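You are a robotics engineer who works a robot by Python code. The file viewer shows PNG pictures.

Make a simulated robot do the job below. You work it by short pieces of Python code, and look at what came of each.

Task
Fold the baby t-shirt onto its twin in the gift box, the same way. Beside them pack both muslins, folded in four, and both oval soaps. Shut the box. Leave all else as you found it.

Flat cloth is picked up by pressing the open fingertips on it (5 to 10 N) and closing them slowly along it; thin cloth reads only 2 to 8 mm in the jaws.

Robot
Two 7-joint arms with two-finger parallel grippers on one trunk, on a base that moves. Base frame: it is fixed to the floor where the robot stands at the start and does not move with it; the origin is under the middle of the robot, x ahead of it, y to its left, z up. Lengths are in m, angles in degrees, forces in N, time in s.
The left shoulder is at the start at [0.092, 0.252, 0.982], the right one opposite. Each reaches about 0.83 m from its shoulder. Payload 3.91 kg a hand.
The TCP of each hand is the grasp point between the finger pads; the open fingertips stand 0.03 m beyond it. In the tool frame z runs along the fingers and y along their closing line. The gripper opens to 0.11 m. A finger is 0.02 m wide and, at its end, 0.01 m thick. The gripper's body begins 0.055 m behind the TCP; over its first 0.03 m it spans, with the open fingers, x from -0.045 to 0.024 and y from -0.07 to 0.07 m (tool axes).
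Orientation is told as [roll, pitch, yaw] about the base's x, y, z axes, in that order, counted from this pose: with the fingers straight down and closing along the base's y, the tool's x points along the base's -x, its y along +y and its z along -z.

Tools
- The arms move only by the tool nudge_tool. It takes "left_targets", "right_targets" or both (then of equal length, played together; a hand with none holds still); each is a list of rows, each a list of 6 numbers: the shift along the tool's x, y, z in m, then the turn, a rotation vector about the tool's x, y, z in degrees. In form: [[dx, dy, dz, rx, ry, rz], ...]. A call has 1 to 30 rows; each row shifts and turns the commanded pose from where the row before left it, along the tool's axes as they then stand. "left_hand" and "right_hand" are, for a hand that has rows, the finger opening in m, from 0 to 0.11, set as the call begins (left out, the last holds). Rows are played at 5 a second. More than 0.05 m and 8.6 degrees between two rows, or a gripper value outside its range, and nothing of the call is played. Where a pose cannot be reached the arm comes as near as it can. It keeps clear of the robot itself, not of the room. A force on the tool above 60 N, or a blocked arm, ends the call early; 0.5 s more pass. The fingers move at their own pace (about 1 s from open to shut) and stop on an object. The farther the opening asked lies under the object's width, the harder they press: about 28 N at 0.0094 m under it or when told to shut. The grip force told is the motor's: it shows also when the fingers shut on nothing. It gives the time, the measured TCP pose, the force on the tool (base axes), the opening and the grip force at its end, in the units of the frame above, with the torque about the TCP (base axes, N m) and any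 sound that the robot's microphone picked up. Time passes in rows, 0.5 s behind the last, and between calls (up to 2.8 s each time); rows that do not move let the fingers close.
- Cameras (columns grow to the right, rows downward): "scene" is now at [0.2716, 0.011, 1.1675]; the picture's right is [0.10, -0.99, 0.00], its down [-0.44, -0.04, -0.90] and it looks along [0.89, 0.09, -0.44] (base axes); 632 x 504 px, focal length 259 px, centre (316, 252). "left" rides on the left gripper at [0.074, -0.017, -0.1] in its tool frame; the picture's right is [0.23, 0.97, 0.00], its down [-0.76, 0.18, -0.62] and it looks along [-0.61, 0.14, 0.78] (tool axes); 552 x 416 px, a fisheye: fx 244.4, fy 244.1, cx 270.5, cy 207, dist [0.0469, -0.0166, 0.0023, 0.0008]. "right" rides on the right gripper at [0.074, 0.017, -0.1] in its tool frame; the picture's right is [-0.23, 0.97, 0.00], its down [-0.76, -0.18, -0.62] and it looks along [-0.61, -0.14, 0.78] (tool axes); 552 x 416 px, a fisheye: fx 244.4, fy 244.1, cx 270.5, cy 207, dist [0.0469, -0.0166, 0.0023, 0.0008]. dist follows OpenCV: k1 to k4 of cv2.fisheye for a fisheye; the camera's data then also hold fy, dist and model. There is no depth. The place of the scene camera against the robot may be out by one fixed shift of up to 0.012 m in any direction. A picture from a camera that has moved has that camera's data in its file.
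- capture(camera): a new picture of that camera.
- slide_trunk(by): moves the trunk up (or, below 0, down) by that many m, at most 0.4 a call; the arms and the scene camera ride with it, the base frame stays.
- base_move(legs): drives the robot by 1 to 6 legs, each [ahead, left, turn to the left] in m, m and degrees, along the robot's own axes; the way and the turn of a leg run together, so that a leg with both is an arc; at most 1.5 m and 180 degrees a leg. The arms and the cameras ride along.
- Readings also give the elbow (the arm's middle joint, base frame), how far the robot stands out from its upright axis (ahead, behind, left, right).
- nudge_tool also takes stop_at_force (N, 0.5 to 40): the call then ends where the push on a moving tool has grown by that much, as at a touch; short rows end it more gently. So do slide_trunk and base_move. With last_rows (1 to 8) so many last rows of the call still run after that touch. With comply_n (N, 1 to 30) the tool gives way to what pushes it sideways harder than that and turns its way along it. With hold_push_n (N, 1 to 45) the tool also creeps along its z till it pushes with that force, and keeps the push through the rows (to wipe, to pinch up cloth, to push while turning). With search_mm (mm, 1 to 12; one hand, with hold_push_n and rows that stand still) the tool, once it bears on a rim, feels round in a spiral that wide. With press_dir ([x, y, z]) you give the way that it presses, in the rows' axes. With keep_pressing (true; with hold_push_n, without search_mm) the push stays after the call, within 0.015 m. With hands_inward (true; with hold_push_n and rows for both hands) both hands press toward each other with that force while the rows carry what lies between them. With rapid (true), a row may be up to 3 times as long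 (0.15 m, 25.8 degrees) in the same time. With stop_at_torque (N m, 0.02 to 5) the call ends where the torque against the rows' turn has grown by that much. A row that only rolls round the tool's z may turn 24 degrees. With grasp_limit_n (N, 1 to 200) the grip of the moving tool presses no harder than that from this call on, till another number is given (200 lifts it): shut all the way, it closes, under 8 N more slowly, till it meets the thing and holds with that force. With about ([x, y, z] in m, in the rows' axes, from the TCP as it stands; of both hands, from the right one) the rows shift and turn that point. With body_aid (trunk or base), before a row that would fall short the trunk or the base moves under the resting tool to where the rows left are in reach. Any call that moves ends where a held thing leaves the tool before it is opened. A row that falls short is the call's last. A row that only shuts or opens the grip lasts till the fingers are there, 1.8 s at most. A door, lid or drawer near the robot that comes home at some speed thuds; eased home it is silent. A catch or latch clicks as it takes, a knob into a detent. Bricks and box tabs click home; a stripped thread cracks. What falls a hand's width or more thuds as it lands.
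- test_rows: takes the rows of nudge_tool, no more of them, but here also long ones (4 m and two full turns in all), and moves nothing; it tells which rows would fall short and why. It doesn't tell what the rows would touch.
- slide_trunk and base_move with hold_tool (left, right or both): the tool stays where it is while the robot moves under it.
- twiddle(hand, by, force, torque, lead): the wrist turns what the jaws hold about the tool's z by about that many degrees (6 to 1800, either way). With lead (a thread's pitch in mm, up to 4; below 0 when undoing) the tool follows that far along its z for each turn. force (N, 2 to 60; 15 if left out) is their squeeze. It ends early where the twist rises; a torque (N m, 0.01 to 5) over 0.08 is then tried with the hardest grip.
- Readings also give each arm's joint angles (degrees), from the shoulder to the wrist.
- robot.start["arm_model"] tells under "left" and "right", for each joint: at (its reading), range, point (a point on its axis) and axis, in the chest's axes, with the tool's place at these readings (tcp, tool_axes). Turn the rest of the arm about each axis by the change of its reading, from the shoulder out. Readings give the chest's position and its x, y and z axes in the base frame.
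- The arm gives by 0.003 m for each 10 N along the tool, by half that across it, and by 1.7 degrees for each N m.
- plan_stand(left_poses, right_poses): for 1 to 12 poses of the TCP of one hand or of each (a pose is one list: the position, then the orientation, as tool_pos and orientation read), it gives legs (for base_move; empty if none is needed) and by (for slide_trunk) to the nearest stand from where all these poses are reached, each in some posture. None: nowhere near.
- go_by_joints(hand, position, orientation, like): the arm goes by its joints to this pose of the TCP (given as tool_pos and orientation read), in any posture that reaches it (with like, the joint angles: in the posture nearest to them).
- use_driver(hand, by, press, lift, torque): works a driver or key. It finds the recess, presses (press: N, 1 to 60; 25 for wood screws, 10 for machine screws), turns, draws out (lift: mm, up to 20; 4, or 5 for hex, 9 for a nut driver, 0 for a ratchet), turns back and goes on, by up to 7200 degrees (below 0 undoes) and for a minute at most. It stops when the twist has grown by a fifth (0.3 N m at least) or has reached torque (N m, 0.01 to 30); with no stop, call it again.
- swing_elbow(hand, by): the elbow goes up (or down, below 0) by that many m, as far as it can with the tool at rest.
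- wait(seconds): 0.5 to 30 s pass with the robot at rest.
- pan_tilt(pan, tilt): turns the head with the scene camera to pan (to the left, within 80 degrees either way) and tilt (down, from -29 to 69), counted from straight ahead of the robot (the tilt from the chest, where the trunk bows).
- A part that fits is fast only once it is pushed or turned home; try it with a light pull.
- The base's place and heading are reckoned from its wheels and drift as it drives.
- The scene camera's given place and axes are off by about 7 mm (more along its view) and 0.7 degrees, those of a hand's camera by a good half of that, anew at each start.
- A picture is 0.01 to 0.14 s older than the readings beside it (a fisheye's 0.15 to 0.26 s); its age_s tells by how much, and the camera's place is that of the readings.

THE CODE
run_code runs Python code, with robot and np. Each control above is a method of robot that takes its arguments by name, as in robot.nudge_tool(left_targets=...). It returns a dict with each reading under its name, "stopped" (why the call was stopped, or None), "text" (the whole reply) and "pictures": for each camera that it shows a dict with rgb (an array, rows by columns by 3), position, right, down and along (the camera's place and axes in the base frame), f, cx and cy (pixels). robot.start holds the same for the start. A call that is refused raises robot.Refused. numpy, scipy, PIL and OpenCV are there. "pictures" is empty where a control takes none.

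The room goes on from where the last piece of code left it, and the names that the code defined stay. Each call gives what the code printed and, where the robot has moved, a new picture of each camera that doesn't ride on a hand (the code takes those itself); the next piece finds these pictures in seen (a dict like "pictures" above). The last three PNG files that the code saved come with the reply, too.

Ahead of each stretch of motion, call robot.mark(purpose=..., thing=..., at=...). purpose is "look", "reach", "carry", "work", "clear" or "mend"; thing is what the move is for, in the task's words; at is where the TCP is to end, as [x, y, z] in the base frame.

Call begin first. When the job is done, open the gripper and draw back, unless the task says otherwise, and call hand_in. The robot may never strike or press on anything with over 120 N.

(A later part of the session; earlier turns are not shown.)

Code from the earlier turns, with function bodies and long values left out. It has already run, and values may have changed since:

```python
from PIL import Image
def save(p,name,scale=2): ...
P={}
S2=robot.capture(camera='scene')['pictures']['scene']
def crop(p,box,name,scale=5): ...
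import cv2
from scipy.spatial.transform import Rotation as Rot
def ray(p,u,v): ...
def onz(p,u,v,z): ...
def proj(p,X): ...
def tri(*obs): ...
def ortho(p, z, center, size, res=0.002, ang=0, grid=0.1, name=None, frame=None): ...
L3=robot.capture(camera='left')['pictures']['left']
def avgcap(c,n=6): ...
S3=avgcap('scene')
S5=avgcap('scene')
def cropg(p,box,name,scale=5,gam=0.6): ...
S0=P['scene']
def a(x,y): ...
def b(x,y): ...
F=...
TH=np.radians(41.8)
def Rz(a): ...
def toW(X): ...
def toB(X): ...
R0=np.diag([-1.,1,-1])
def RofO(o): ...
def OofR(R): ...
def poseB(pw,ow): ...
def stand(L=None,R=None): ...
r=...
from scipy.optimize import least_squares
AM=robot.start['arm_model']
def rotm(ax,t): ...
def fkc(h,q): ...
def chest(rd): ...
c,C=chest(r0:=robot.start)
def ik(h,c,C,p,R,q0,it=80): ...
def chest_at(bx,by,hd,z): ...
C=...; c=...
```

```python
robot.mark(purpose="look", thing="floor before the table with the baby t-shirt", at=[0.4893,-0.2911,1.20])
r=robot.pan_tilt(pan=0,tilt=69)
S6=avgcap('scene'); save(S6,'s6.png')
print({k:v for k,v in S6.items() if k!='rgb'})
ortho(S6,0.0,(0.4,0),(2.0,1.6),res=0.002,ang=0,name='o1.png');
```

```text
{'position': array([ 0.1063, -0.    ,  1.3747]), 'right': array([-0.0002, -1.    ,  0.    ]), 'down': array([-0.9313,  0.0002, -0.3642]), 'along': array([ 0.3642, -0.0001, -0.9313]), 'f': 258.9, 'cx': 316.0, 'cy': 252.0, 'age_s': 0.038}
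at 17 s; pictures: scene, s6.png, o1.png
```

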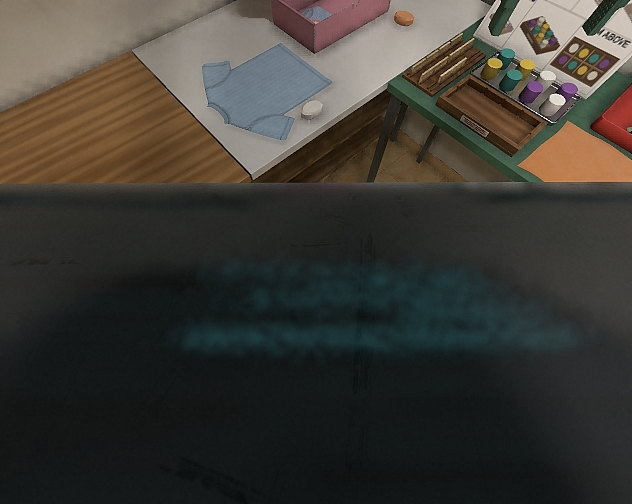

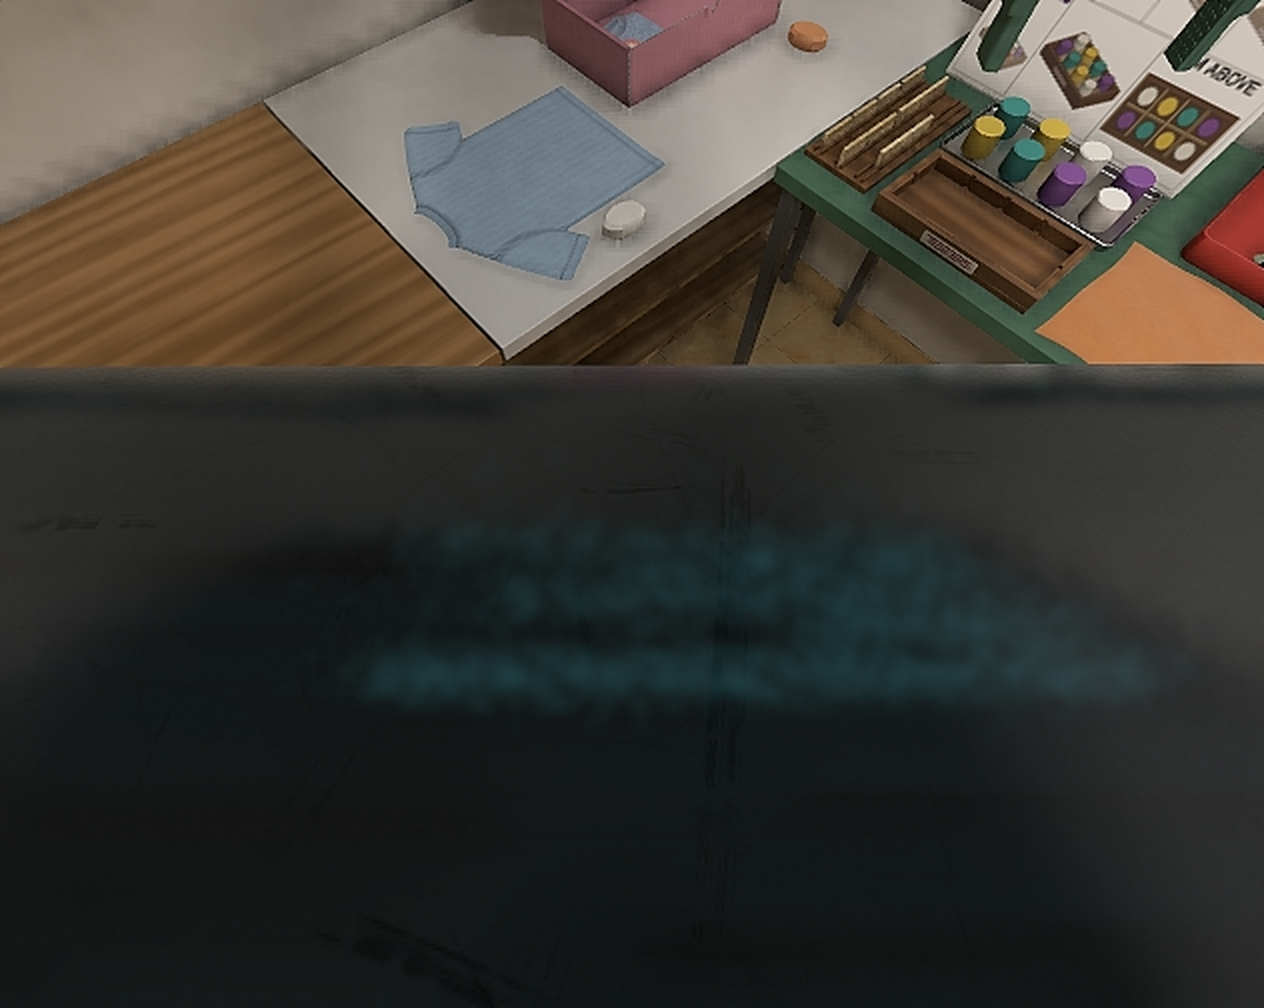

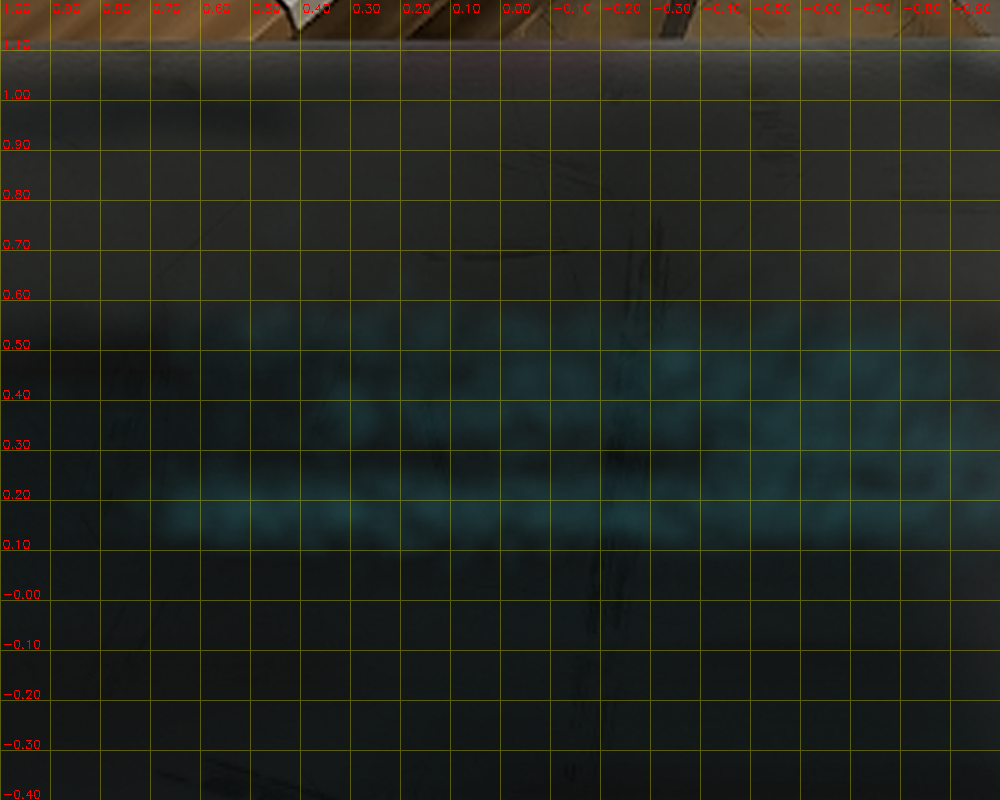

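```python
def showstand(r,rd):
    if r.get('legs') is None: print('   none',r['text']);return
    x,y,h=rd['robot x, y, heading']
    for a_,l_,t_ in r['legs']:
        hh=np.radians(h+t_/2); x+=a_*np.cos(hh)-l_*np.sin(hh); y+=a_*np.sin(hh)+l_*np.cos(hh); h+=t_
    print('   W stand',toW([x,y,0])[:2],round(h-np.degrees(TH),1),'z',round(rd['chest position'][2]+r['by'],3),r['legs'])
RD=r
for pw,ow in [((1.18,-1.33,0.83),(0,0,0)),((1.15,-1.2,0.83),(0,0,0)),((1.1,-1.1,0.83),(0,0,0)),((1.0,-1.1,0.83),(0,0,0)),((1.18,-0.5,0.83),(0,0,0)),((1.18,0.0,0.83),(0,0,0)),((1.1,-0.5,0.83),(0,0,0)),((1.0,-0.5,0.83),(0,0,0)),((0.2,-1.3,0.83),(0,0,-90)),((-0.3,-1.3,0.83),(0,0,-90)),((1.6,-0.5,0.83),(0,0,0))]:
    print(pw); showstand(stand(None,[(pw,ow)]),RD)
print('leg', toW(onz(S3,224,441,0)),toW(onz(S3,231,433,0)),toW(onz(S3,338,373,0)))
```

```text
(1.18, -1.33, 0.83)
   none legs: None
by: None
(1.15, -1.2, 0.83)
   none legs: None
by: None
(1.1, -1.1, 0.83)
   none legs: None
by: None
(1.0, -1.1, 0.83)
   W stand [ 0.4528 -0.5107] 18.0 z 1.142 [[0.675, -0.075, 0.0], [0.0, 0.0, 60.0]]
(1.18, -0.5, 0.83)
   W stand [ 0.3859 -0.2487] 48.0 z 1.142 [[0.45, 0.075, 0.0], [0.0, 0.0, 90.0]]
(1.18, 0.0, 0.83)
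   W stand [0.4641 0.2865] 18.0 z 1.142 [[0.15, 0.525, 0.0], [0.0, 0.0, 60.0]]
(1.1, -0.5, 0.83)
   W stand [ 0.3859 -0.2487] 48.0 z 1.142 [[0.45, 0.075, 0.0], [0.0, 0.0, 90.0]]
(1.0, -0.5, 0.83)
   W stand [ 0.3804 -0.1428] 18.0 z 1.142 [[0.375, 0.15, 0.0], [0.0, 0.0, 60.0]]
(0.2, -1.3, 0.83)
   W stand [ 0.2967 -0.572 ] -42.0 z 1.142 [[0.6, -0.225, 0.0]]
(-0.3, -1.3, 0.83)
   W stand [-0.0713 -0.6444] -42.0 z 1.242 [[0.375, -0.525, 0.0]]
(1.6, -0.5, 0.83)
   none legs: None
by: None
leg [ 0.7362 -0.223   0.    ] [ 0.7376 -0.2637  0.    ] [ 0.5045 -0.831  -0.    ]
at 17 s; pictures: scene
```

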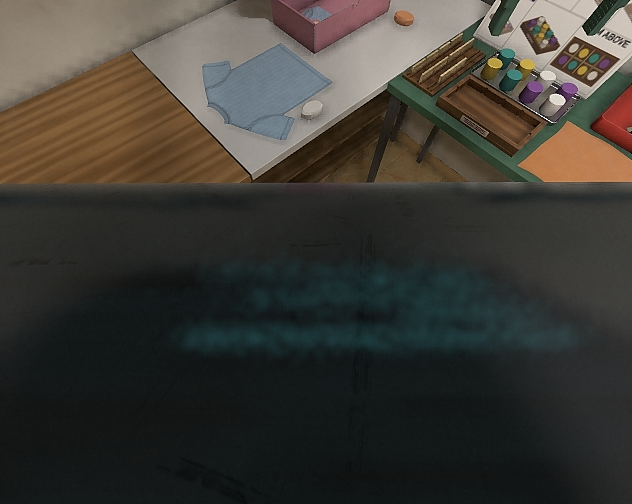

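```python
def chk(b,z,items,verbose=True):
    c,C=chest_at(b[0],b[1],b[2],z);q={h:np.array(AM[h]['at']) for h in AM};okk=True
    for h,p,o in items:
        qq,ep,er,pts=ik(h,c,C,p,RofO(o),q[h]);q[h]=qq
        lo,hi=np.array(AM[h]['range']).T
        if verbose: print('  ',h,p,o,'err %.3f %.1f'%(ep,er),qq.round(),'elbow',pts[3].round(2))
        okk&=(ep<0.002 and er<1)
    return okk
items=[('left',(0.945,-0.43,0.83),(0,0,-90)),('left',(0.73,-0.43,0.83),(0,0,-90)),('left',(0.585,-0.42,0.83),(0,0,-90)),('left',(0.69,-0.42,0.92),(0,0,-90)),
('right',(0.88,-0.635,0.83),(0,0,90)),('right',(0.645,-0.635,0.83),(0,0,90)),('right',(0.9,-0.8,1.0),(0,0,30))]
for b in[(0.26,-0.5,0),(0.28,-0.52,0)]:
  for z in[1.0,1.07,1.14]:
    print(b,z);chk(b,z,items)
```

```text
(0.26, -0.5, 0) 1.0
   left (0.945, -0.43, 0.83) (0, 0, -90) err 0.000 0.0 [131.   1. -94.  37.  96. -91. -54.] elbow [ 0.68 -0.27  1.01]
   left (0.73, -0.43, 0.83) (0, 0, -90) err 0.000 0.0 [134.  26. -94. 108.  97. -87.  -8.] elbow [ 0.66 -0.13  1.03]
   left (0.585, -0.42, 0.83) (0, 0, -90) err 0.000 0.0 [136.  28. -92. 136.  98. -85.  18.] elbow [ 0.65 -0.12  1.04]
   left (0.69, -0.42, 0.92) (0, 0, -90) err 0.000 0.0 [143.  28. -87. 113. 108. -94.  -4.] elbow [ 0.64 -0.12  1.08]
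   right (0.88, -0.635, 0.83) (0, 0, 90) err 0.000 0.0 [133.  23. -96.  74.  97. -89. -39.] elbow [ 0.66 -0.85  1.02]
   right (0.645, -0.635, 0.83) (0, 0, 90) err 0.000 0.0 [137.  40. -95. 131.  98. -86.   0.] elbow [ 0.62 -0.94  1.04]
   right (0.9, -0.8, 1.0) (0, 0, 30) err 0.000 0.0 [ 149.   32.  -96.   57.  103. -106.   -4.] elbow [ 0.62 -0.9   1.1 ]
(0.26, -0.5, 0) 1.07
   left (0.945, -0.43, 0.83) (0, 0, -90) err 0.001 0.2 [116. -11. -98.  11.  96. -86. -68.] elbow [ 0.65 -0.34  1.04]
   left (0.73, -0.43, 0.83) (0, 0, -90) err 0.000 0.0 [120.  25. -98. 104.  89. -83. -11.] elbow [ 0.64 -0.14  1.06]
   left (0.585, -0.42, 0.83) (0, 0, -90) err 0.000 0.0 [120.  28. -99. 133.  85. -83.  15.] elbow [ 0.64 -0.12  1.06]
   left (0.69, -0.42, 0.92) (0, 0, -90) err 0.000 0.0 [129.  28. -92. 113.  99. -89.  -5.] elbow [ 0.63 -0.12  1.11]
   right (0.88, -0.635, 0.83) (0, 0, 90) err 0.000 0.0 [ 121.   20. -101.   67.   95.  -81.  -43.] elbow [ 0.65 -0.84  1.06]
   right (0.645, -0.635, 0.83) (0, 0, 90) err 0.000 0.0 [ 125.   38. -104.  127.   87.  -79.   -2.] elbow [ 0.61 -0.93  1.08]
   right (0.9, -0.8, 1.0) (0, 0, 30) err 0.000 0.0 [ 137.   32. -101.   58.  103.  -97.   -5.] elbow [ 0.61 -0.9   1.15]
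(0.26, -0.5, 0) 1.14
   left (0.945, -0.43, 0.83) (0, 0, -90) err 0.025 1.5 [ 103.  -14. -101.    4.   98.  -78.  -72.] elbow [ 0.62 -0.36  1.07]
   left (0.73, -0.43, 0.83) (0, 0, -90) err 0.121 14.7 [  99.  -21. -103.    4.   97.  -91.  -65.] elbow [ 0.6  -0.39  1.05]
   left (0.585, -0.42, 0.83) (0, 0, -90) err 0.218 26.2 [ 92. -21. -90.   4.  86. -97. -64.] elbow [ 0.59 -0.4   1.03]
   left (0.69, -0.42, 0.92) (0, 0, -90) err 0.161 18.9 [ 108.  -21.  -90.    4.   90. -105.  -65.] elbow [ 0.61 -0.4   1.11]
   right (0.88, -0.635, 0.83) (0, 0, 90) err 0.000 0.0 [ 108.   15. -105.   56.   96.  -74.  -49.] elbow [ 0.64 -0.81  1.1 ]
   right (0.645, -0.635, 0.83) (0, 0, 90) err 0.000 0.0 [ 114.   35. -113.  120.   80.  -71.   -4.] elbow [ 0.6  -0.92  1.13]
   right (0.9, -0.8, 1.0) (0, 0, 30) err 0.000 0.0 [ 125.   30. -106.   55.  104.  -89.   -7.] elbow [ 0.61 -0.89  1.19]
(0.28, -0.52, 0) 1.0
   left (0.945, -0.43, 0.83) (0, 0, -90) err 0.000 0.0 [131.   9. -94.  52.  96. -90. -47.] elbow [ 0.7  -0.24  1.02]
   left (0.73, -0.43, 0.83) (0, 0, -90) err 0.000 0.0 [134.  30. -94. 114.  97. -88.  -6.] elbow [ 0.67 -0.13  1.03]
   left (0.585, -0.42, 0.83) (0, 0, -90) err 0.000 0.0 [136.  31. -92. 142.  98. -85.  20.] elbow [ 0.66 -0.12  1.04]
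   left (0.69, -0.42, 0.92) (0, 0, -90) err 0.000 0.0 [143.  32. -86. 119. 109. -94.  -2.] elbow [ 0.65 -0.12  1.08]
   right (0.88, -0.635, 0.83) (0, 0, 90) err 0.000 0.0 [133.  23. -96.  79.  97. -88. -34.] elbow [ 0.68 -0.87  1.02]
   right (0.645, -0.635, 0.83) (0, 0, 90) err 0.000 0.0 [137.  36. -94. 133.  98. -85.   6.] elbow [ 0.65 -0.94  1.04]
   right (0.9, -0.8, 1.0) (0, 0, 30) err 0.000 0.0 [ 149.   34.  -95.   66.  104. -105.    3.] elbow [ 0.64 -0.93  1.1 ]
(0.28, -0.52, 0) 1.07
   left (0.945, -0.43, 0.83) (0, 0, -90) err 0.000 0.0 [118.   5. -98.  41.  96. -84. -53.] elbow [ 0.68 -0.27  1.05]
   left (0.73, -0.43, 0.83) (0, 0, -90) err 0.000 0.0 [ 123.   28. -101.  110.   90.  -80.   -9.] elbow [ 0.65 -0.14  1.07]
   left (0.585, -0.42, 0.83) (0, 0, -90) err 0.000 0.0 [ 124.   31. -103.  138.   84.  -80.   18.] elbow [ 0.65 -0.12  1.08]
   left (0.69, -0.42, 0.92) (0, 0, -90) err 0.000 0.0 [133.  32. -96. 119. 101. -86.  -4.] elbow [ 0.64 -0.12  1.13]
   right (0.88, -0.635, 0.83) (0, 0, 90) err 0.000 0.0 [ 122.   20. -101.   73.   95.  -81.  -38.] elbow [ 0.67 -0.86  1.07]
   right (0.645, -0.635, 0.83) (0, 0, 90) err 0.000 0.0 [ 125.   35. -104.  129.   87.  -78.    4.] elbow [ 0.64 -0.94  1.08]
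   right (0.9, -0.8, 1.0) (0, 0, 30) err 0.000 0.0 [ 138.   34. -101.   67.  104.  -96.    2.] elbow [ 0.63 -0.94  1.15]
(0.28, -0.52, 0) 1.14
   left (0.945, -0.43, 0.83) (0, 0, -90) err 0.003 0.4 [ 103.   -9. -101.   11.   97.  -79.  -70.] elbow [ 0.65 -0.35  1.07]
   left (0.73, -0.43, 0.83) (0, 0, -90) err 0.000 0.0 [ 109.   26. -105.  103.   83.  -75.  -12.] elbow [ 0.64 -0.15  1.1 ]
   left (0.585, -0.42, 0.83) (0, 0, -90) err 0.000 0.0 [ 108.   30. -109.  132.   72.  -77.   14.] elbow [ 0.63 -0.12  1.1 ]
   left (0.69, -0.42, 0.92) (0, 0, -90) err 0.000 0.0 [ 119.   31. -101.  116.   91.  -81.   -6.] elbow [ 0.63 -0.12  1.16]
   right (0.88, -0.635, 0.83) (0, 0, 90) err 0.000 0.0 [ 109.   15. -106.   62.   95.  -74.  -43.] elbow [ 0.66 -0.83  1.1 ]
   right (0.645, -0.635, 0.83) (0, 0, 90) err 0.000 0.0 [ 114.   32. -113.  122.   79.  -71.    2.] elbow [ 0.63 -0.92  1.13]
   right (0.9, -0.8, 1.0) (0, 0, 30) err 0.000 0.0 [ 127.   32. -106.   64.  104.  -88.   -0.] elbow [ 0.62 -0.93  1.19]
at 17 s; pictures: none, as the robot has not moved
```

```python
def brief(r):
    s=''
    for h in['left','right']:
        R=Rz(-TH)@RofO(r[h+'_orientation'])
        s+='%s W%s o%s F%s w %.4f f %.1f\n'%(h[0],toW(r[h+'_tool_pos']),OofR(R).round(1),toW(r[h+'_wrist_force']).round(1),r[h+'_grip_width'],r[h+'_finger_force'])
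    x,y,hd=r['robot x, y, heading']
    s+='t %.1f base W%s %.1f chest z %.3f stopped: %s'%(r['clock'],toW([x,y,0])[:2],hd-np.degrees(TH),r['chest position'][2],r['stopped'])
    known=('clock','left_','right_','trunk travel','robot x','stands out','chest','head pan')
    ex=[l for l in r['text'].split('\n') if not l.startswith(known)]
    print(s,*ex,sep='\n')
def leg_to(rd,X,Y,H):
    x,y,h=rd['robot x, y, heading'];t=toB([X,Y,0]);dh=(H+np.degrees(TH)-h+180)%360-180
    d=Rz(-np.radians(h+dh/2))@np.array([t[0]-x,t[1]-y,0]);k=np.sinc(np.radians(dh/2)/np.pi)
    return [float(d[0]/k),float(d[1]/k),float(dh)]
robot.mark(purpose="reach", thing="baby t-shirt", at=list(map(float,toB([0.77,-0.79,1.01]))))
RD=robot.slide_trunk(by=-0.19);brief(RD)
lg=leg_to(RD,0.28,-0.50,0);print(lg)
RD=robot.base_move(legs=[lg]);brief(RD)
RD=robot.pan_tilt(pan=-8,tilt=52)
S7=avgcap('scene'); save(S7,'s.png')
L7=avgcap('left',3);R7=avgcap('right',3);save(L7,'l.png');save(R7,'r.png')
print(RD['text'])
```

```text
l W[ 0.4747 -0.2336  1.1063] o[ -0.1   0.2 -42. ] F[ 0.2  0.4 -0.1] w 0.1100 f 0.0
r W[ 0.1703 -0.5422  1.0133] o[ -0.1  -0.6 -41.9] F[-0.2  0.8 -0.3] w 0.1100 f 0.1
t 19.5 base W[ 0.0013 -0.0033] -42.0 chest z 1.051 stopped: None
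[0.4481293855032756, -0.37209021510905904, 42.0]
l W[ 0.7942 -0.3759  1.1055] o[-0.1  0.2 -1.2] F[-0.   0.1  0. ] w 0.1100 f 0.0
r W[ 0.7651 -0.8087  1.0127] o[-0.1 -0.5 -1.2] F[-0.8  0.2 -0.2] w 0.1100 f 0.0
t 23.4 base W[ 0.2823 -0.5093] -1.1 chest z 1.051 stopped: None
clock: 24.6
left_tool_pos: [0.8434, 0.2492, 1.1053]
left_orientation: [-0.1, 0.2, 40.6]
left_wrist_force: [0.1, 0.4, -0.2]
left_moment: [-0.04, 0.02, 0.0]
left_grip_width: 0.11
left_finger_force: 0.1
left_joint angles: [144.1, 27.1, -74.7, 85.3, 108.2, -115.2, 64.6]
left_elbow: [0.582, 0.335, 1.1559]
right_tool_pos: [1.1105, -0.0928, 1.0124]
right_orientation: [-0.1, -0.5, 40.6]
right_wrist_force: [-0.7, -0.3, -0.4]
right_moment: [0.04, -0.1, 0.0]
right_grip_width: 0.11
right_finger_force: 0.0
right_joint angles: [127.3, 52.4, -66.1, 104.6, 99.1, -115.0, 54.8]
right_elbow: [1.1059, -0.3709, 1.0669]
trunk travel left (down, up): [-0.302, 0.213]
robot x, y, heading: [0.5503, -0.1915, 40.7]
stands out: [0.56, 0.32, 0.45, 0.58]
chest position: [0.5985, -0.1495, 1.0513]
chest axes: [[0.6315, 0.5441, -0.5524], [-0.6527, 0.7576, 0.0], [0.4185, 0.3605, 0.8336]]
head pan, tilt: [-8.1, 52.1]
at 25 s; pictures: scene, s.png, l.png, r.png
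```

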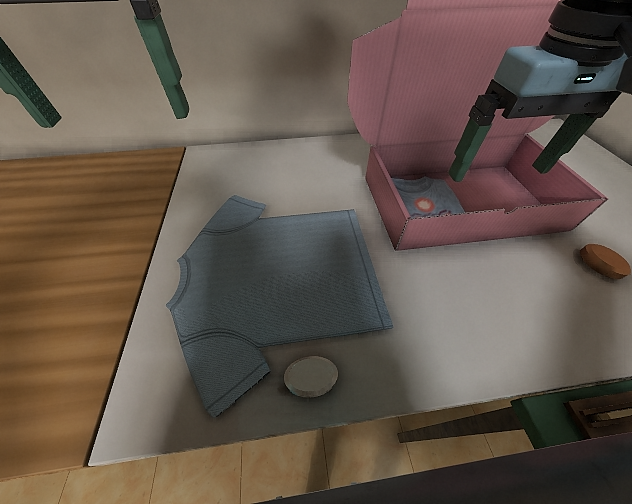

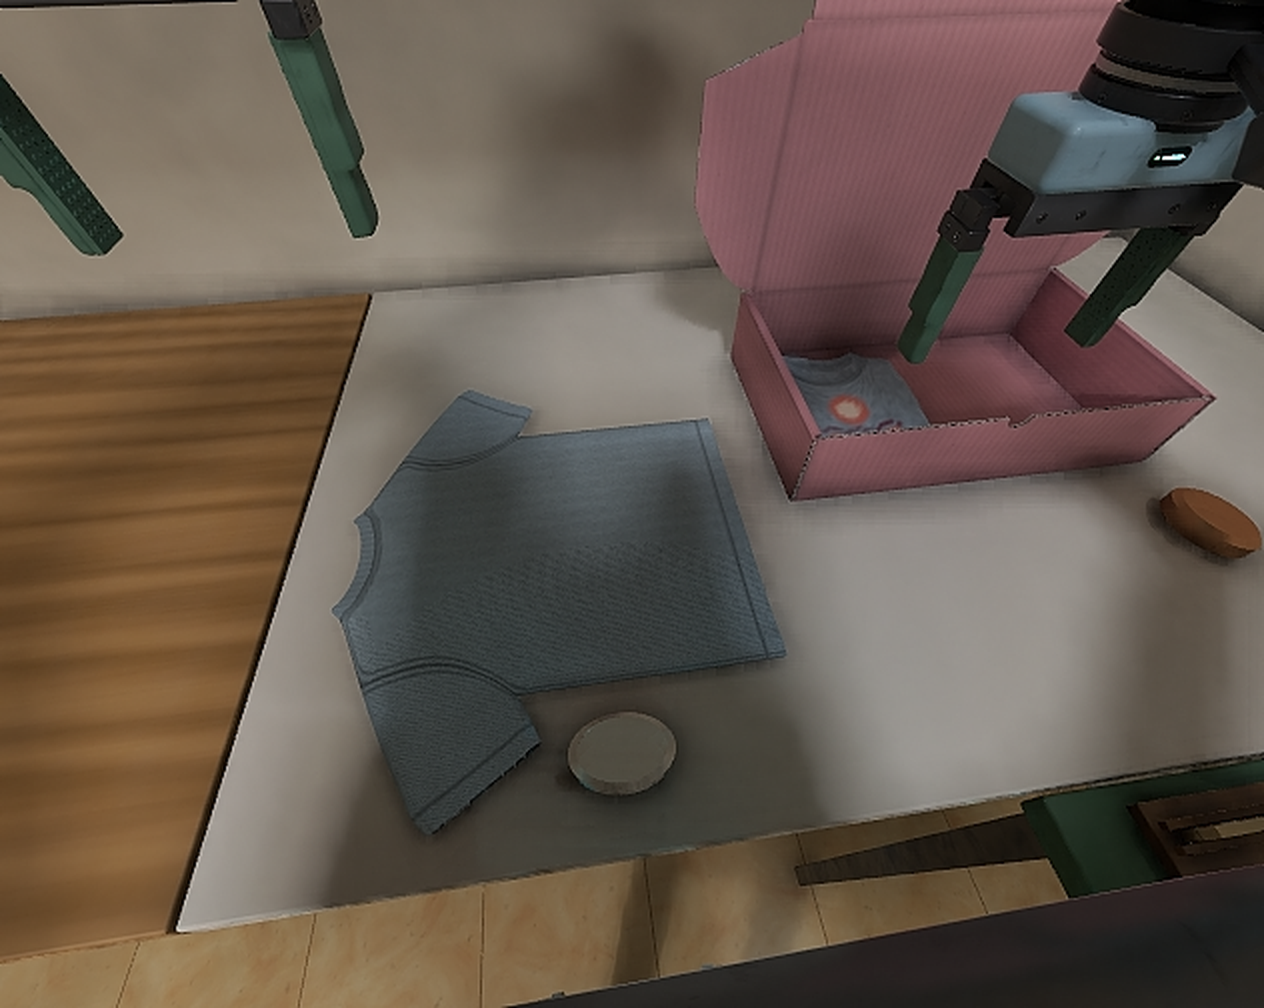

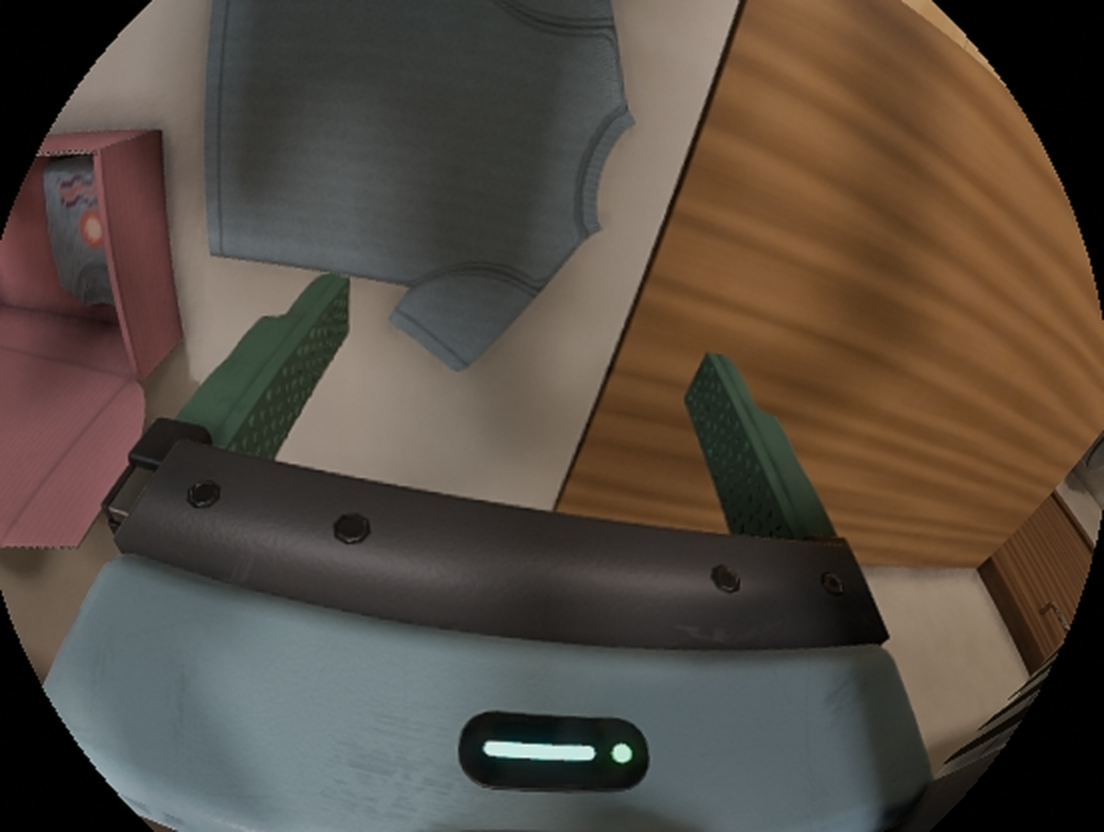

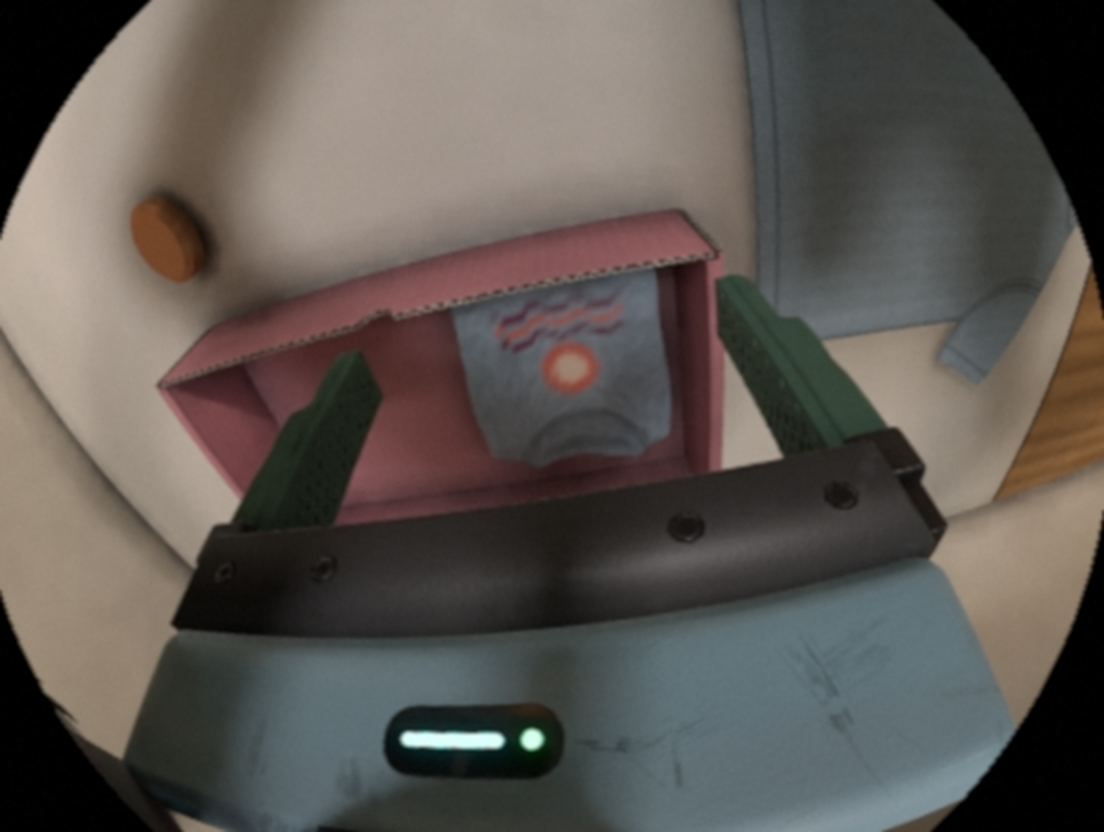

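```python
def W(p):
    q=dict(p)
    for k in['position','right','down','along']: q[k]=toW(p[k])
    return q
def cap(c,n=3): return W(avgcap(c,n))
s,l,rr=W(S7),W(L7),W(R7)
def h2(p,x,y): return (p,x/2-0.25,y/2-0.25)
print('hem far',tri(h2(s,709,419),h2(l,211,254),h2(rr,762,347)))
print('hem far s,l',tri(h2(s,709,419),h2(l,211,254)))
print('sleeve tip',tri(h2(s,469,390),h2(l,460,372),h2(rr,979,383)))
print('sleeve low',tri(h2(s,533,409),h2(l,389,320),h2(rr,938,359)))
print('neck far',tri(h2(s,354,521),h2(l,599,231)))
print('neck near',tri(h2(s,332,609),h2(l,635,123)))
print('box FL bottom',tri(h2(s,792,499),h2(l,161,130),h2(rr,681,209)))
print('box FL top',tri(h2(s,819,435),h2(l,96,152),h2(rr,719,254)))
print('box FR top',tri(h2(s,1215,398),h2(rr,157,386)))
print('sun',tri(h2(s,848,409),h2(l,92,229),h2(rr,571,369)))
ortho(s,0.80,(0.78,-0.62),(0.9,0.62),res=0.0007,name='o1.png',grid=0.05);
ortho(rr,0.815,(0.88,-0.88),(0.5,0.36),res=0.0005,name='o2.png',grid=0.05);
ortho(l,0.815,(0.85,-0.62),(0.8,0.5),res=0.0007,name='o3.png',grid=0.05);
```

```text
hem far (array([ 0.9032, -0.6725,  0.81  ]), [0.0031, 0.0023, 0.0027])
hem far s,l (array([ 0.8986, -0.6694,  0.8141]), [0.0019, 0.0019])
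sleeve tip (array([ 0.9985, -0.4173,  0.8038]), [0.0015, 0.0021, 0.0035])
sleeve low (array([ 0.9522, -0.4893,  0.8065]), [0.0028, 0.0031, 0.0044])
neck far (array([ 0.8307, -0.3191,  0.8005]), [0.0011, 0.0011])
neck near (array([ 0.7365, -0.3177,  0.8072]), [0.0015, 0.0015])
box FL bottom (array([ 0.7861, -0.7233,  0.8082]), [0.0037, 0.0042, 0.0039])
box FL top (array([ 0.7863, -0.7252,  0.8909]), [0.0039, 0.0036, 0.003])
box FR top (array([ 0.7799, -1.088 ,  0.8839]), [0.0024, 0.0024])
sun (array([ 0.8782, -0.815 ,  0.826 ]), [0.0064, 0.0043, 0.0039])
at 25 s; pictures: o1.png, o2.png, o3.png
```

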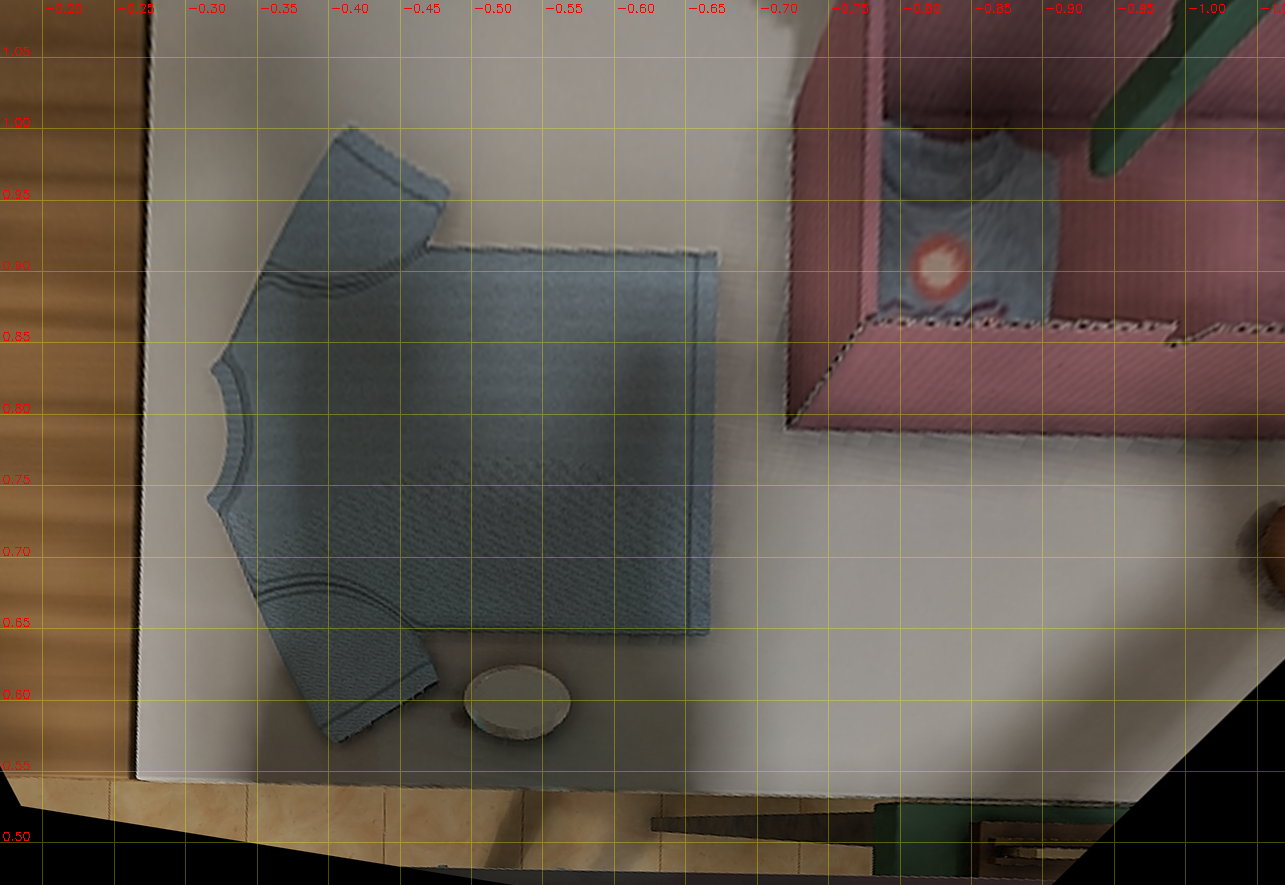

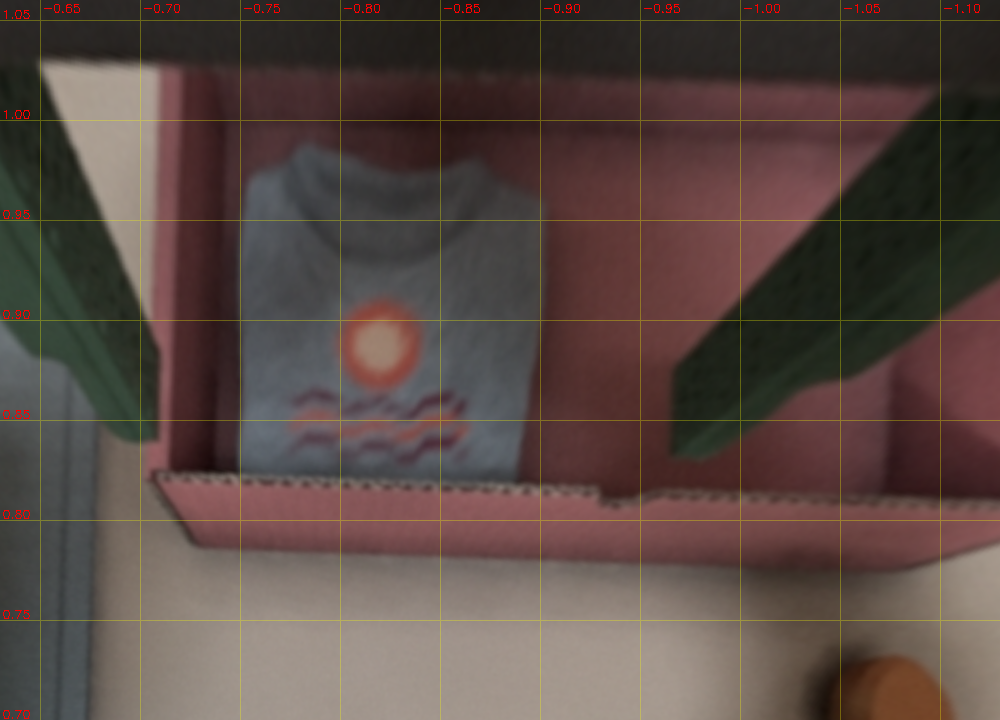

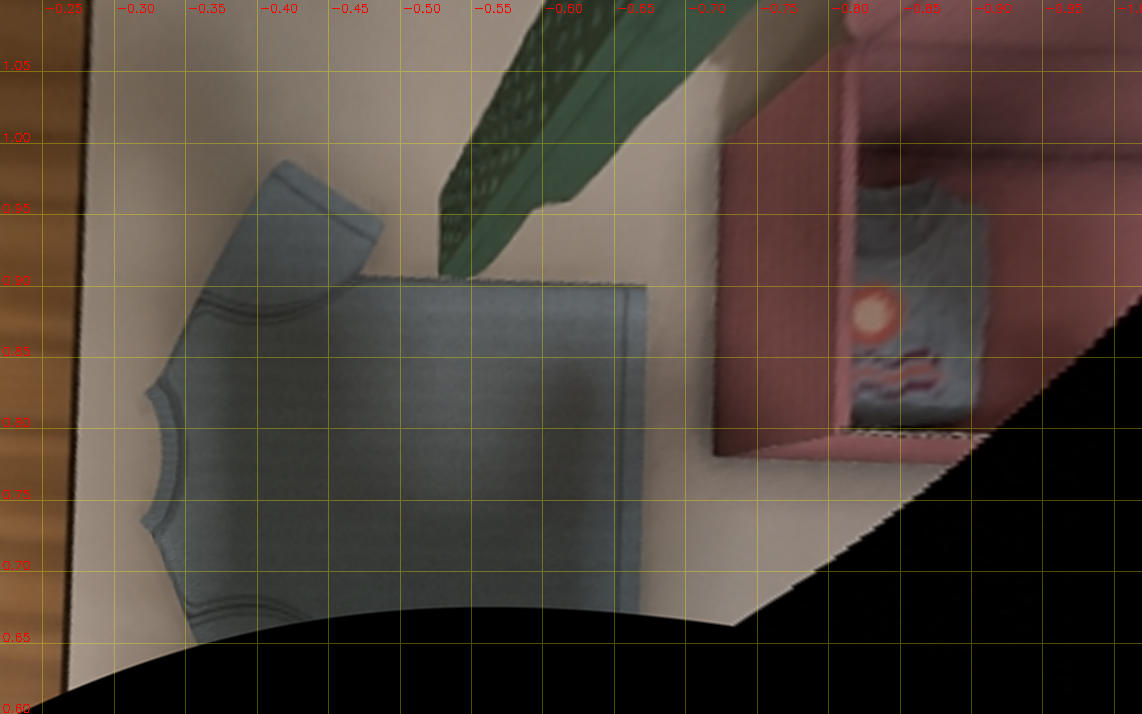

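```python
TH=np.radians(40.5)
def tool(rd,h): return toW(rd[h+'_tool_pos']),Rz(-TH)@RofO(rd[h+'_orientation'])
s,l,rr=W(S7),W(L7),W(R7)
def tips(rd,h,w=None):
    p,R=tool(rd,h);w=rd[h+'_grip_width'] if w is None else w
    return np.array([p+R@np.array([x,sg*(w/2+t),0.03]) for sg in(1,-1) for t in(0,0.01) for x in(-0.01,0.01)])
def zoom(p,box,sc,pts=None,gam=0.7):
    a=(255*(p['rgb']/255.)**gam).astype(np.uint8)
    im=np.array(Image.fromarray(a).crop(box).resize((int((box[2]-box[0])*sc),int((box[3]-box[1])*sc)),Image.BICUBIC))
    if pts is not None:
        for u,v in proj(p,pts):
            if np.isfinite(u): cv2.circle(im,(int((u+.5-box[0])*sc),int((v+.5-box[1])*sc)),2,(255,0,0),-1)
    return im
row1=np.hstack([zoom(l,(135,120,195,180),8,tips(RD,'left')),zoom(l,(325,160,385,220),8,tips(RD,'left'))])
row2=np.hstack([zoom(rr,(145,160,205,220),8,tips(RD,'right')),zoom(rr,(340,120,400,180),8,tips(RD,'right'))])
Image.fromarray(np.vstack([row1,row2])).save('c1.png')
T=np.vstack([tips(RD,'left'),tips(RD,'right')])
Image.fromarray(np.vstack([np.hstack([zoom(s,(20,85,80,145),8,T),zoom(s,(150,80,210,140),8,T)]),np.hstack([zoom(s,(430,140,490,200),8,T),zoom(s,(515,135,575,195),8,T)])])).save('c2.png')
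Image.fromarray(zoom(s,(160,290,360,430),6)).save('c3.png')
```

```text
at 25 s; pictures: c1.png, c2.png, c3.png
```

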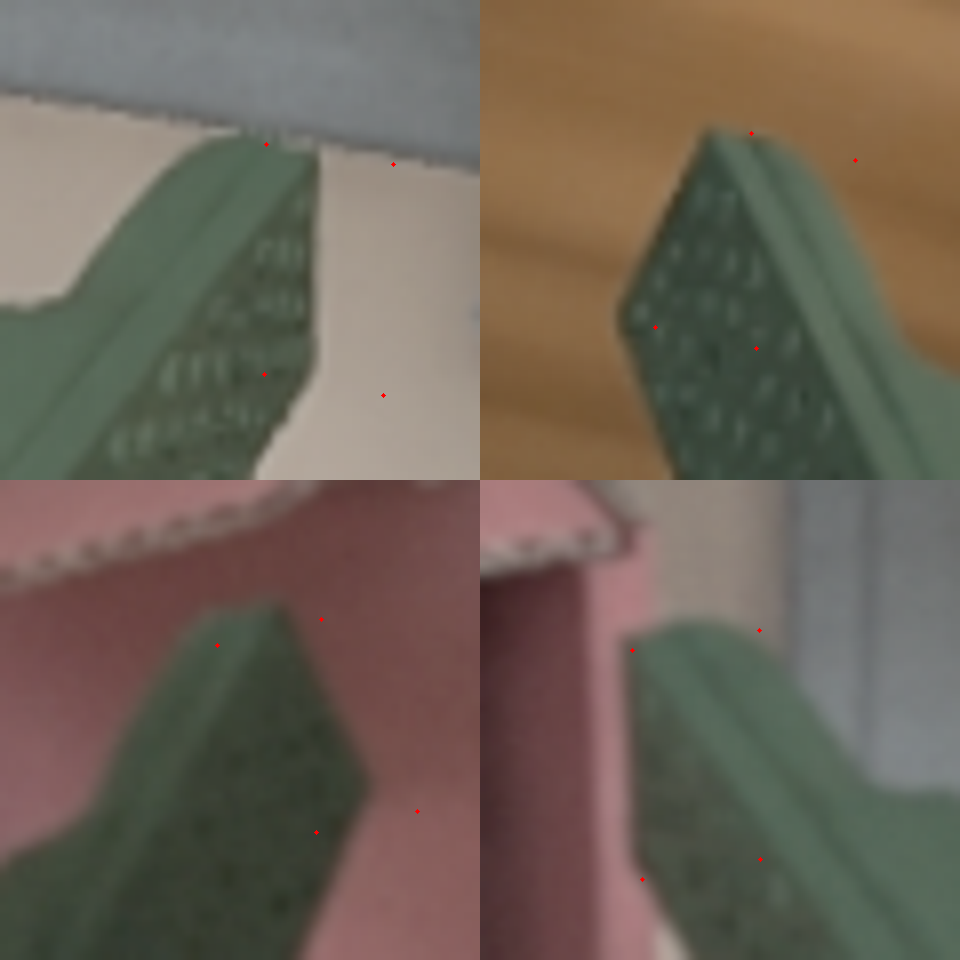

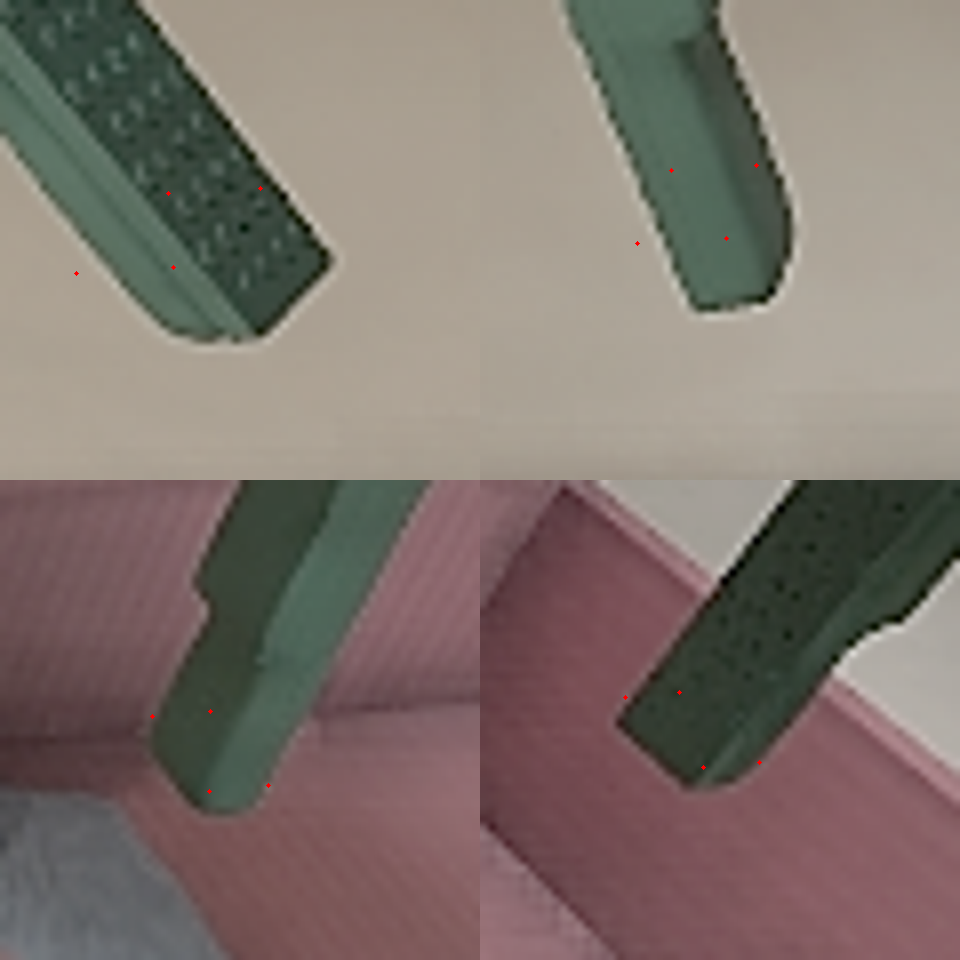

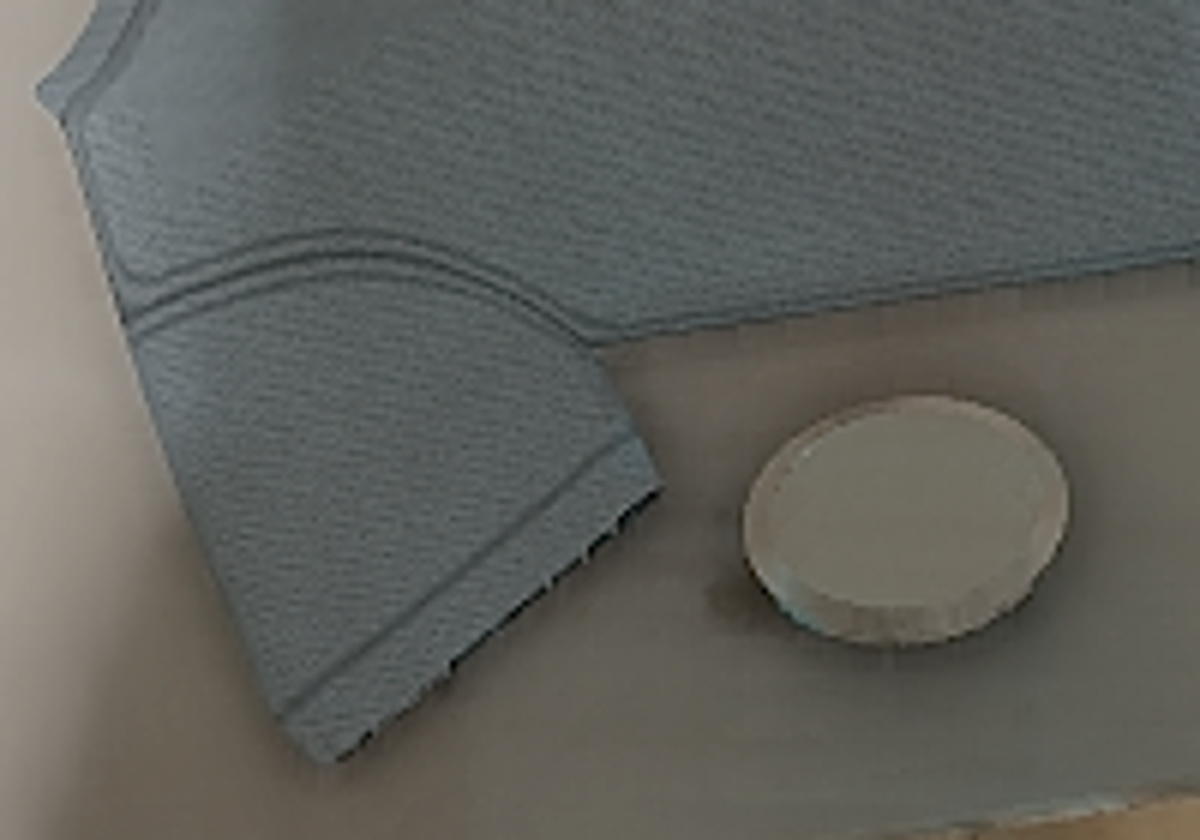

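```python
CAL={c:np.zeros(6) for c in['scene','left','right']}
def corr(p,x):
    q=dict(p);M=np.array([p['right'],p['down'],p['along']]).T
    u,_,vt=np.linalg.svd(M);M=u@vt
    q['position']=p['position']+M@x[:3];M2=M@Rot.from_rotvec(x[3:]).as_matrix()
    q['right'],q['down'],q['along']=M2.T;return q
def z8(o,x,y): return (o[0]+x/8-.5,o[1]+y/8-.5)
fo=[('left','left',-1,1,z8((135,120),320,152)),('left','left',-1,-1,z8((135,120),317,375)),
('left','left',1,1,z8((325,160),228,127)),('left','left',1,-1,z8((325,160),137,315)),
('right','right',-1,1,z8((145,160),279,117)),('right','right',-1,-1,z8((145,160),374,305)),
('right','right',1,1,z8((340,120),144,157)),('right','right',1,-1,z8((340,120),154,382)),
('scene','left',1,-1,z8((20,85),335,260)),('scene','left',1,1,z8((20,85),260,338)),('scene','left',-1,1,z8((150,80),213,310)),
('scene','right',-1,-1,z8((515,135),136,241)),('scene','right',-1,1,z8((515,135),215,309))]
def hh(x,y):return (x/2-.25,y/2-.25)
feat=[(dict(scene=hh(709,419),left=hh(211,254),right=hh(762,347)),0.004),(dict(scene=hh(469,390),left=hh(460,372),right=hh(979,383)),0.004),
(dict(scene=hh(533,409),left=hh(389,320),right=hh(938,359)),0.004),(dict(scene=hh(354,521),left=hh(599,231)),0.004),(dict(scene=hh(332,609),left=hh(635,123)),0.004),
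(dict(scene=hh(792,499),left=hh(161,130),right=hh(681,209)),0.0),(dict(scene=hh(819,435),left=hh(96,152),right=hh(719,254)),None),(dict(scene=hh(1215,398),right=hh(157,386)),None),
(dict(scene=hh(848,409),left=hh(92,229),right=hh(571,369)),None),(dict(scene=hh(520,437),left=hh(411,286)),0.004)]
raw=dict(scene=s,left=l,right=rr)
X0=np.array([tri(*[(raw[c],*uv) for c,uv in f.items()])[0] for f,_ in feat])
def res(x):
    cal=dict(scene=x[0:6],left=x[6:12],right=x[12:18]);off=dict(scene=np.zeros(3),left=x[18:21],right=x[21:24]);g=x[24:27];zt=x[27];X=x[28:].reshape(-1,3)
    cams={}
    for c in raw:
        q=corr(raw[c],cal[c]);q['position']=q['position']+off[c];cams[c]=q
    r=[]
    for c,h,sg,sx,uv in fo:
        p,R=tool(RD,h);r+=list((proj(cams[c],p+off[h]+R@np.array([sx*(0.01+g[0]),sg*(0.055+g[1]),0.03+g[2]]))-uv)/0.6)
    for (f,dz),Xi in zip(feat,X):
        for c,uv in f.items(): r+=list((proj(cams[c],Xi)-uv)/0.7)
        if dz is not None:r.append((Xi[2]-zt-dz)/0.001)
    r+=list(x[0:3]/0.007)+list(x[3:6]/0.009)
    for o in(6,12): r+=list(x[o:o+3]/0.003)+list(x[o+3:o+6]/0.005)
    r+=list(x[18:24]/0.002)+list(g/0.001)
    return np.array(r)
sol=least_squares(res,np.r_[np.zeros(27),0.8,X0.ravel()]);x=sol.x
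print(sol.cost,x[:18].reshape(3,6),x[18:24],x[24:28],x[28:].reshape(-1,3),sep='\n')
CAL=dict(scene=x[0:6],left=x[6:12],right=x[12:18])
def cap(c,n=3): return corr(W(avgcap(c,n)),CAL[c])
ZT=x[27]
s=cap('scene')
ortho(s,ZT+0.004,(0.78,-0.55),(0.7,0.56),res=0.0006,name='o1.png',grid=0.05);
for nm,uv in dict(hemfar=(709,419),hemnear=(786,656),tipfar=(469,390),lowfar=(533,409),pitfar=(520,437),tipnear=(430,835),lownear=(541,743),pitnear=(519,694),neckfar=(354,521),necknear=(332,609),tableFL=(177,931),tableBL=(371,294)).items(): print(nm,onz(s,*hh(*uv),ZT+0.004))
```

```text
18.063162008387625
[[-0.0001 -0.0039 -0.0069 -0.0034 -0.0037  0.0048]
 [ 0.0039 -0.      0.0008 -0.0067  0.0043 -0.004 ]
 [ 0.0016  0.0013  0.0014 -0.0001  0.0051 -0.0077]]
[ 0.0022 -0.0004 -0.0013 -0.0021  0.0003  0.0006]
[-0.0003  0.0009  0.0001  0.803 ]
[[ 0.9224 -0.6486  0.8074]
 [ 1.0077 -0.3899  0.8066]
 [ 0.965  -0.4628  0.807 ]
 [ 0.839  -0.2965  0.8068]
 [ 0.7469 -0.2953  0.8072]
 [ 0.8065 -0.704   0.8035]
 [ 0.8057 -0.7057  0.8889]
 [ 0.8072 -1.0748  0.8818]
 [ 0.9027 -0.7949  0.8213]
 [ 0.9254 -0.4464  0.8067]]
hemfar [ 0.9228 -0.6498  0.807 ]
hemnear [ 0.6578 -0.6484  0.807 ]
tipfar [ 1.0086 -0.3912  0.807 ]
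lowfar [ 0.9661 -0.4626  0.807 ]
pitfar [ 0.9246 -0.4482  0.807 ]
tipnear [ 0.5769 -0.3899  0.807 ]
lownear [ 0.6215 -0.4609  0.807 ]
pitnear [ 0.6574 -0.4459  0.807 ]
neckfar [ 0.8368 -0.2961  0.807 ]
necknear [ 0.7476 -0.295   0.807 ]
tableFL [ 0.5491 -0.2499  0.807 ]
tableBL [ 1.2334 -0.2464  0.807 ]
at 25 s; pictures: o1.png
```

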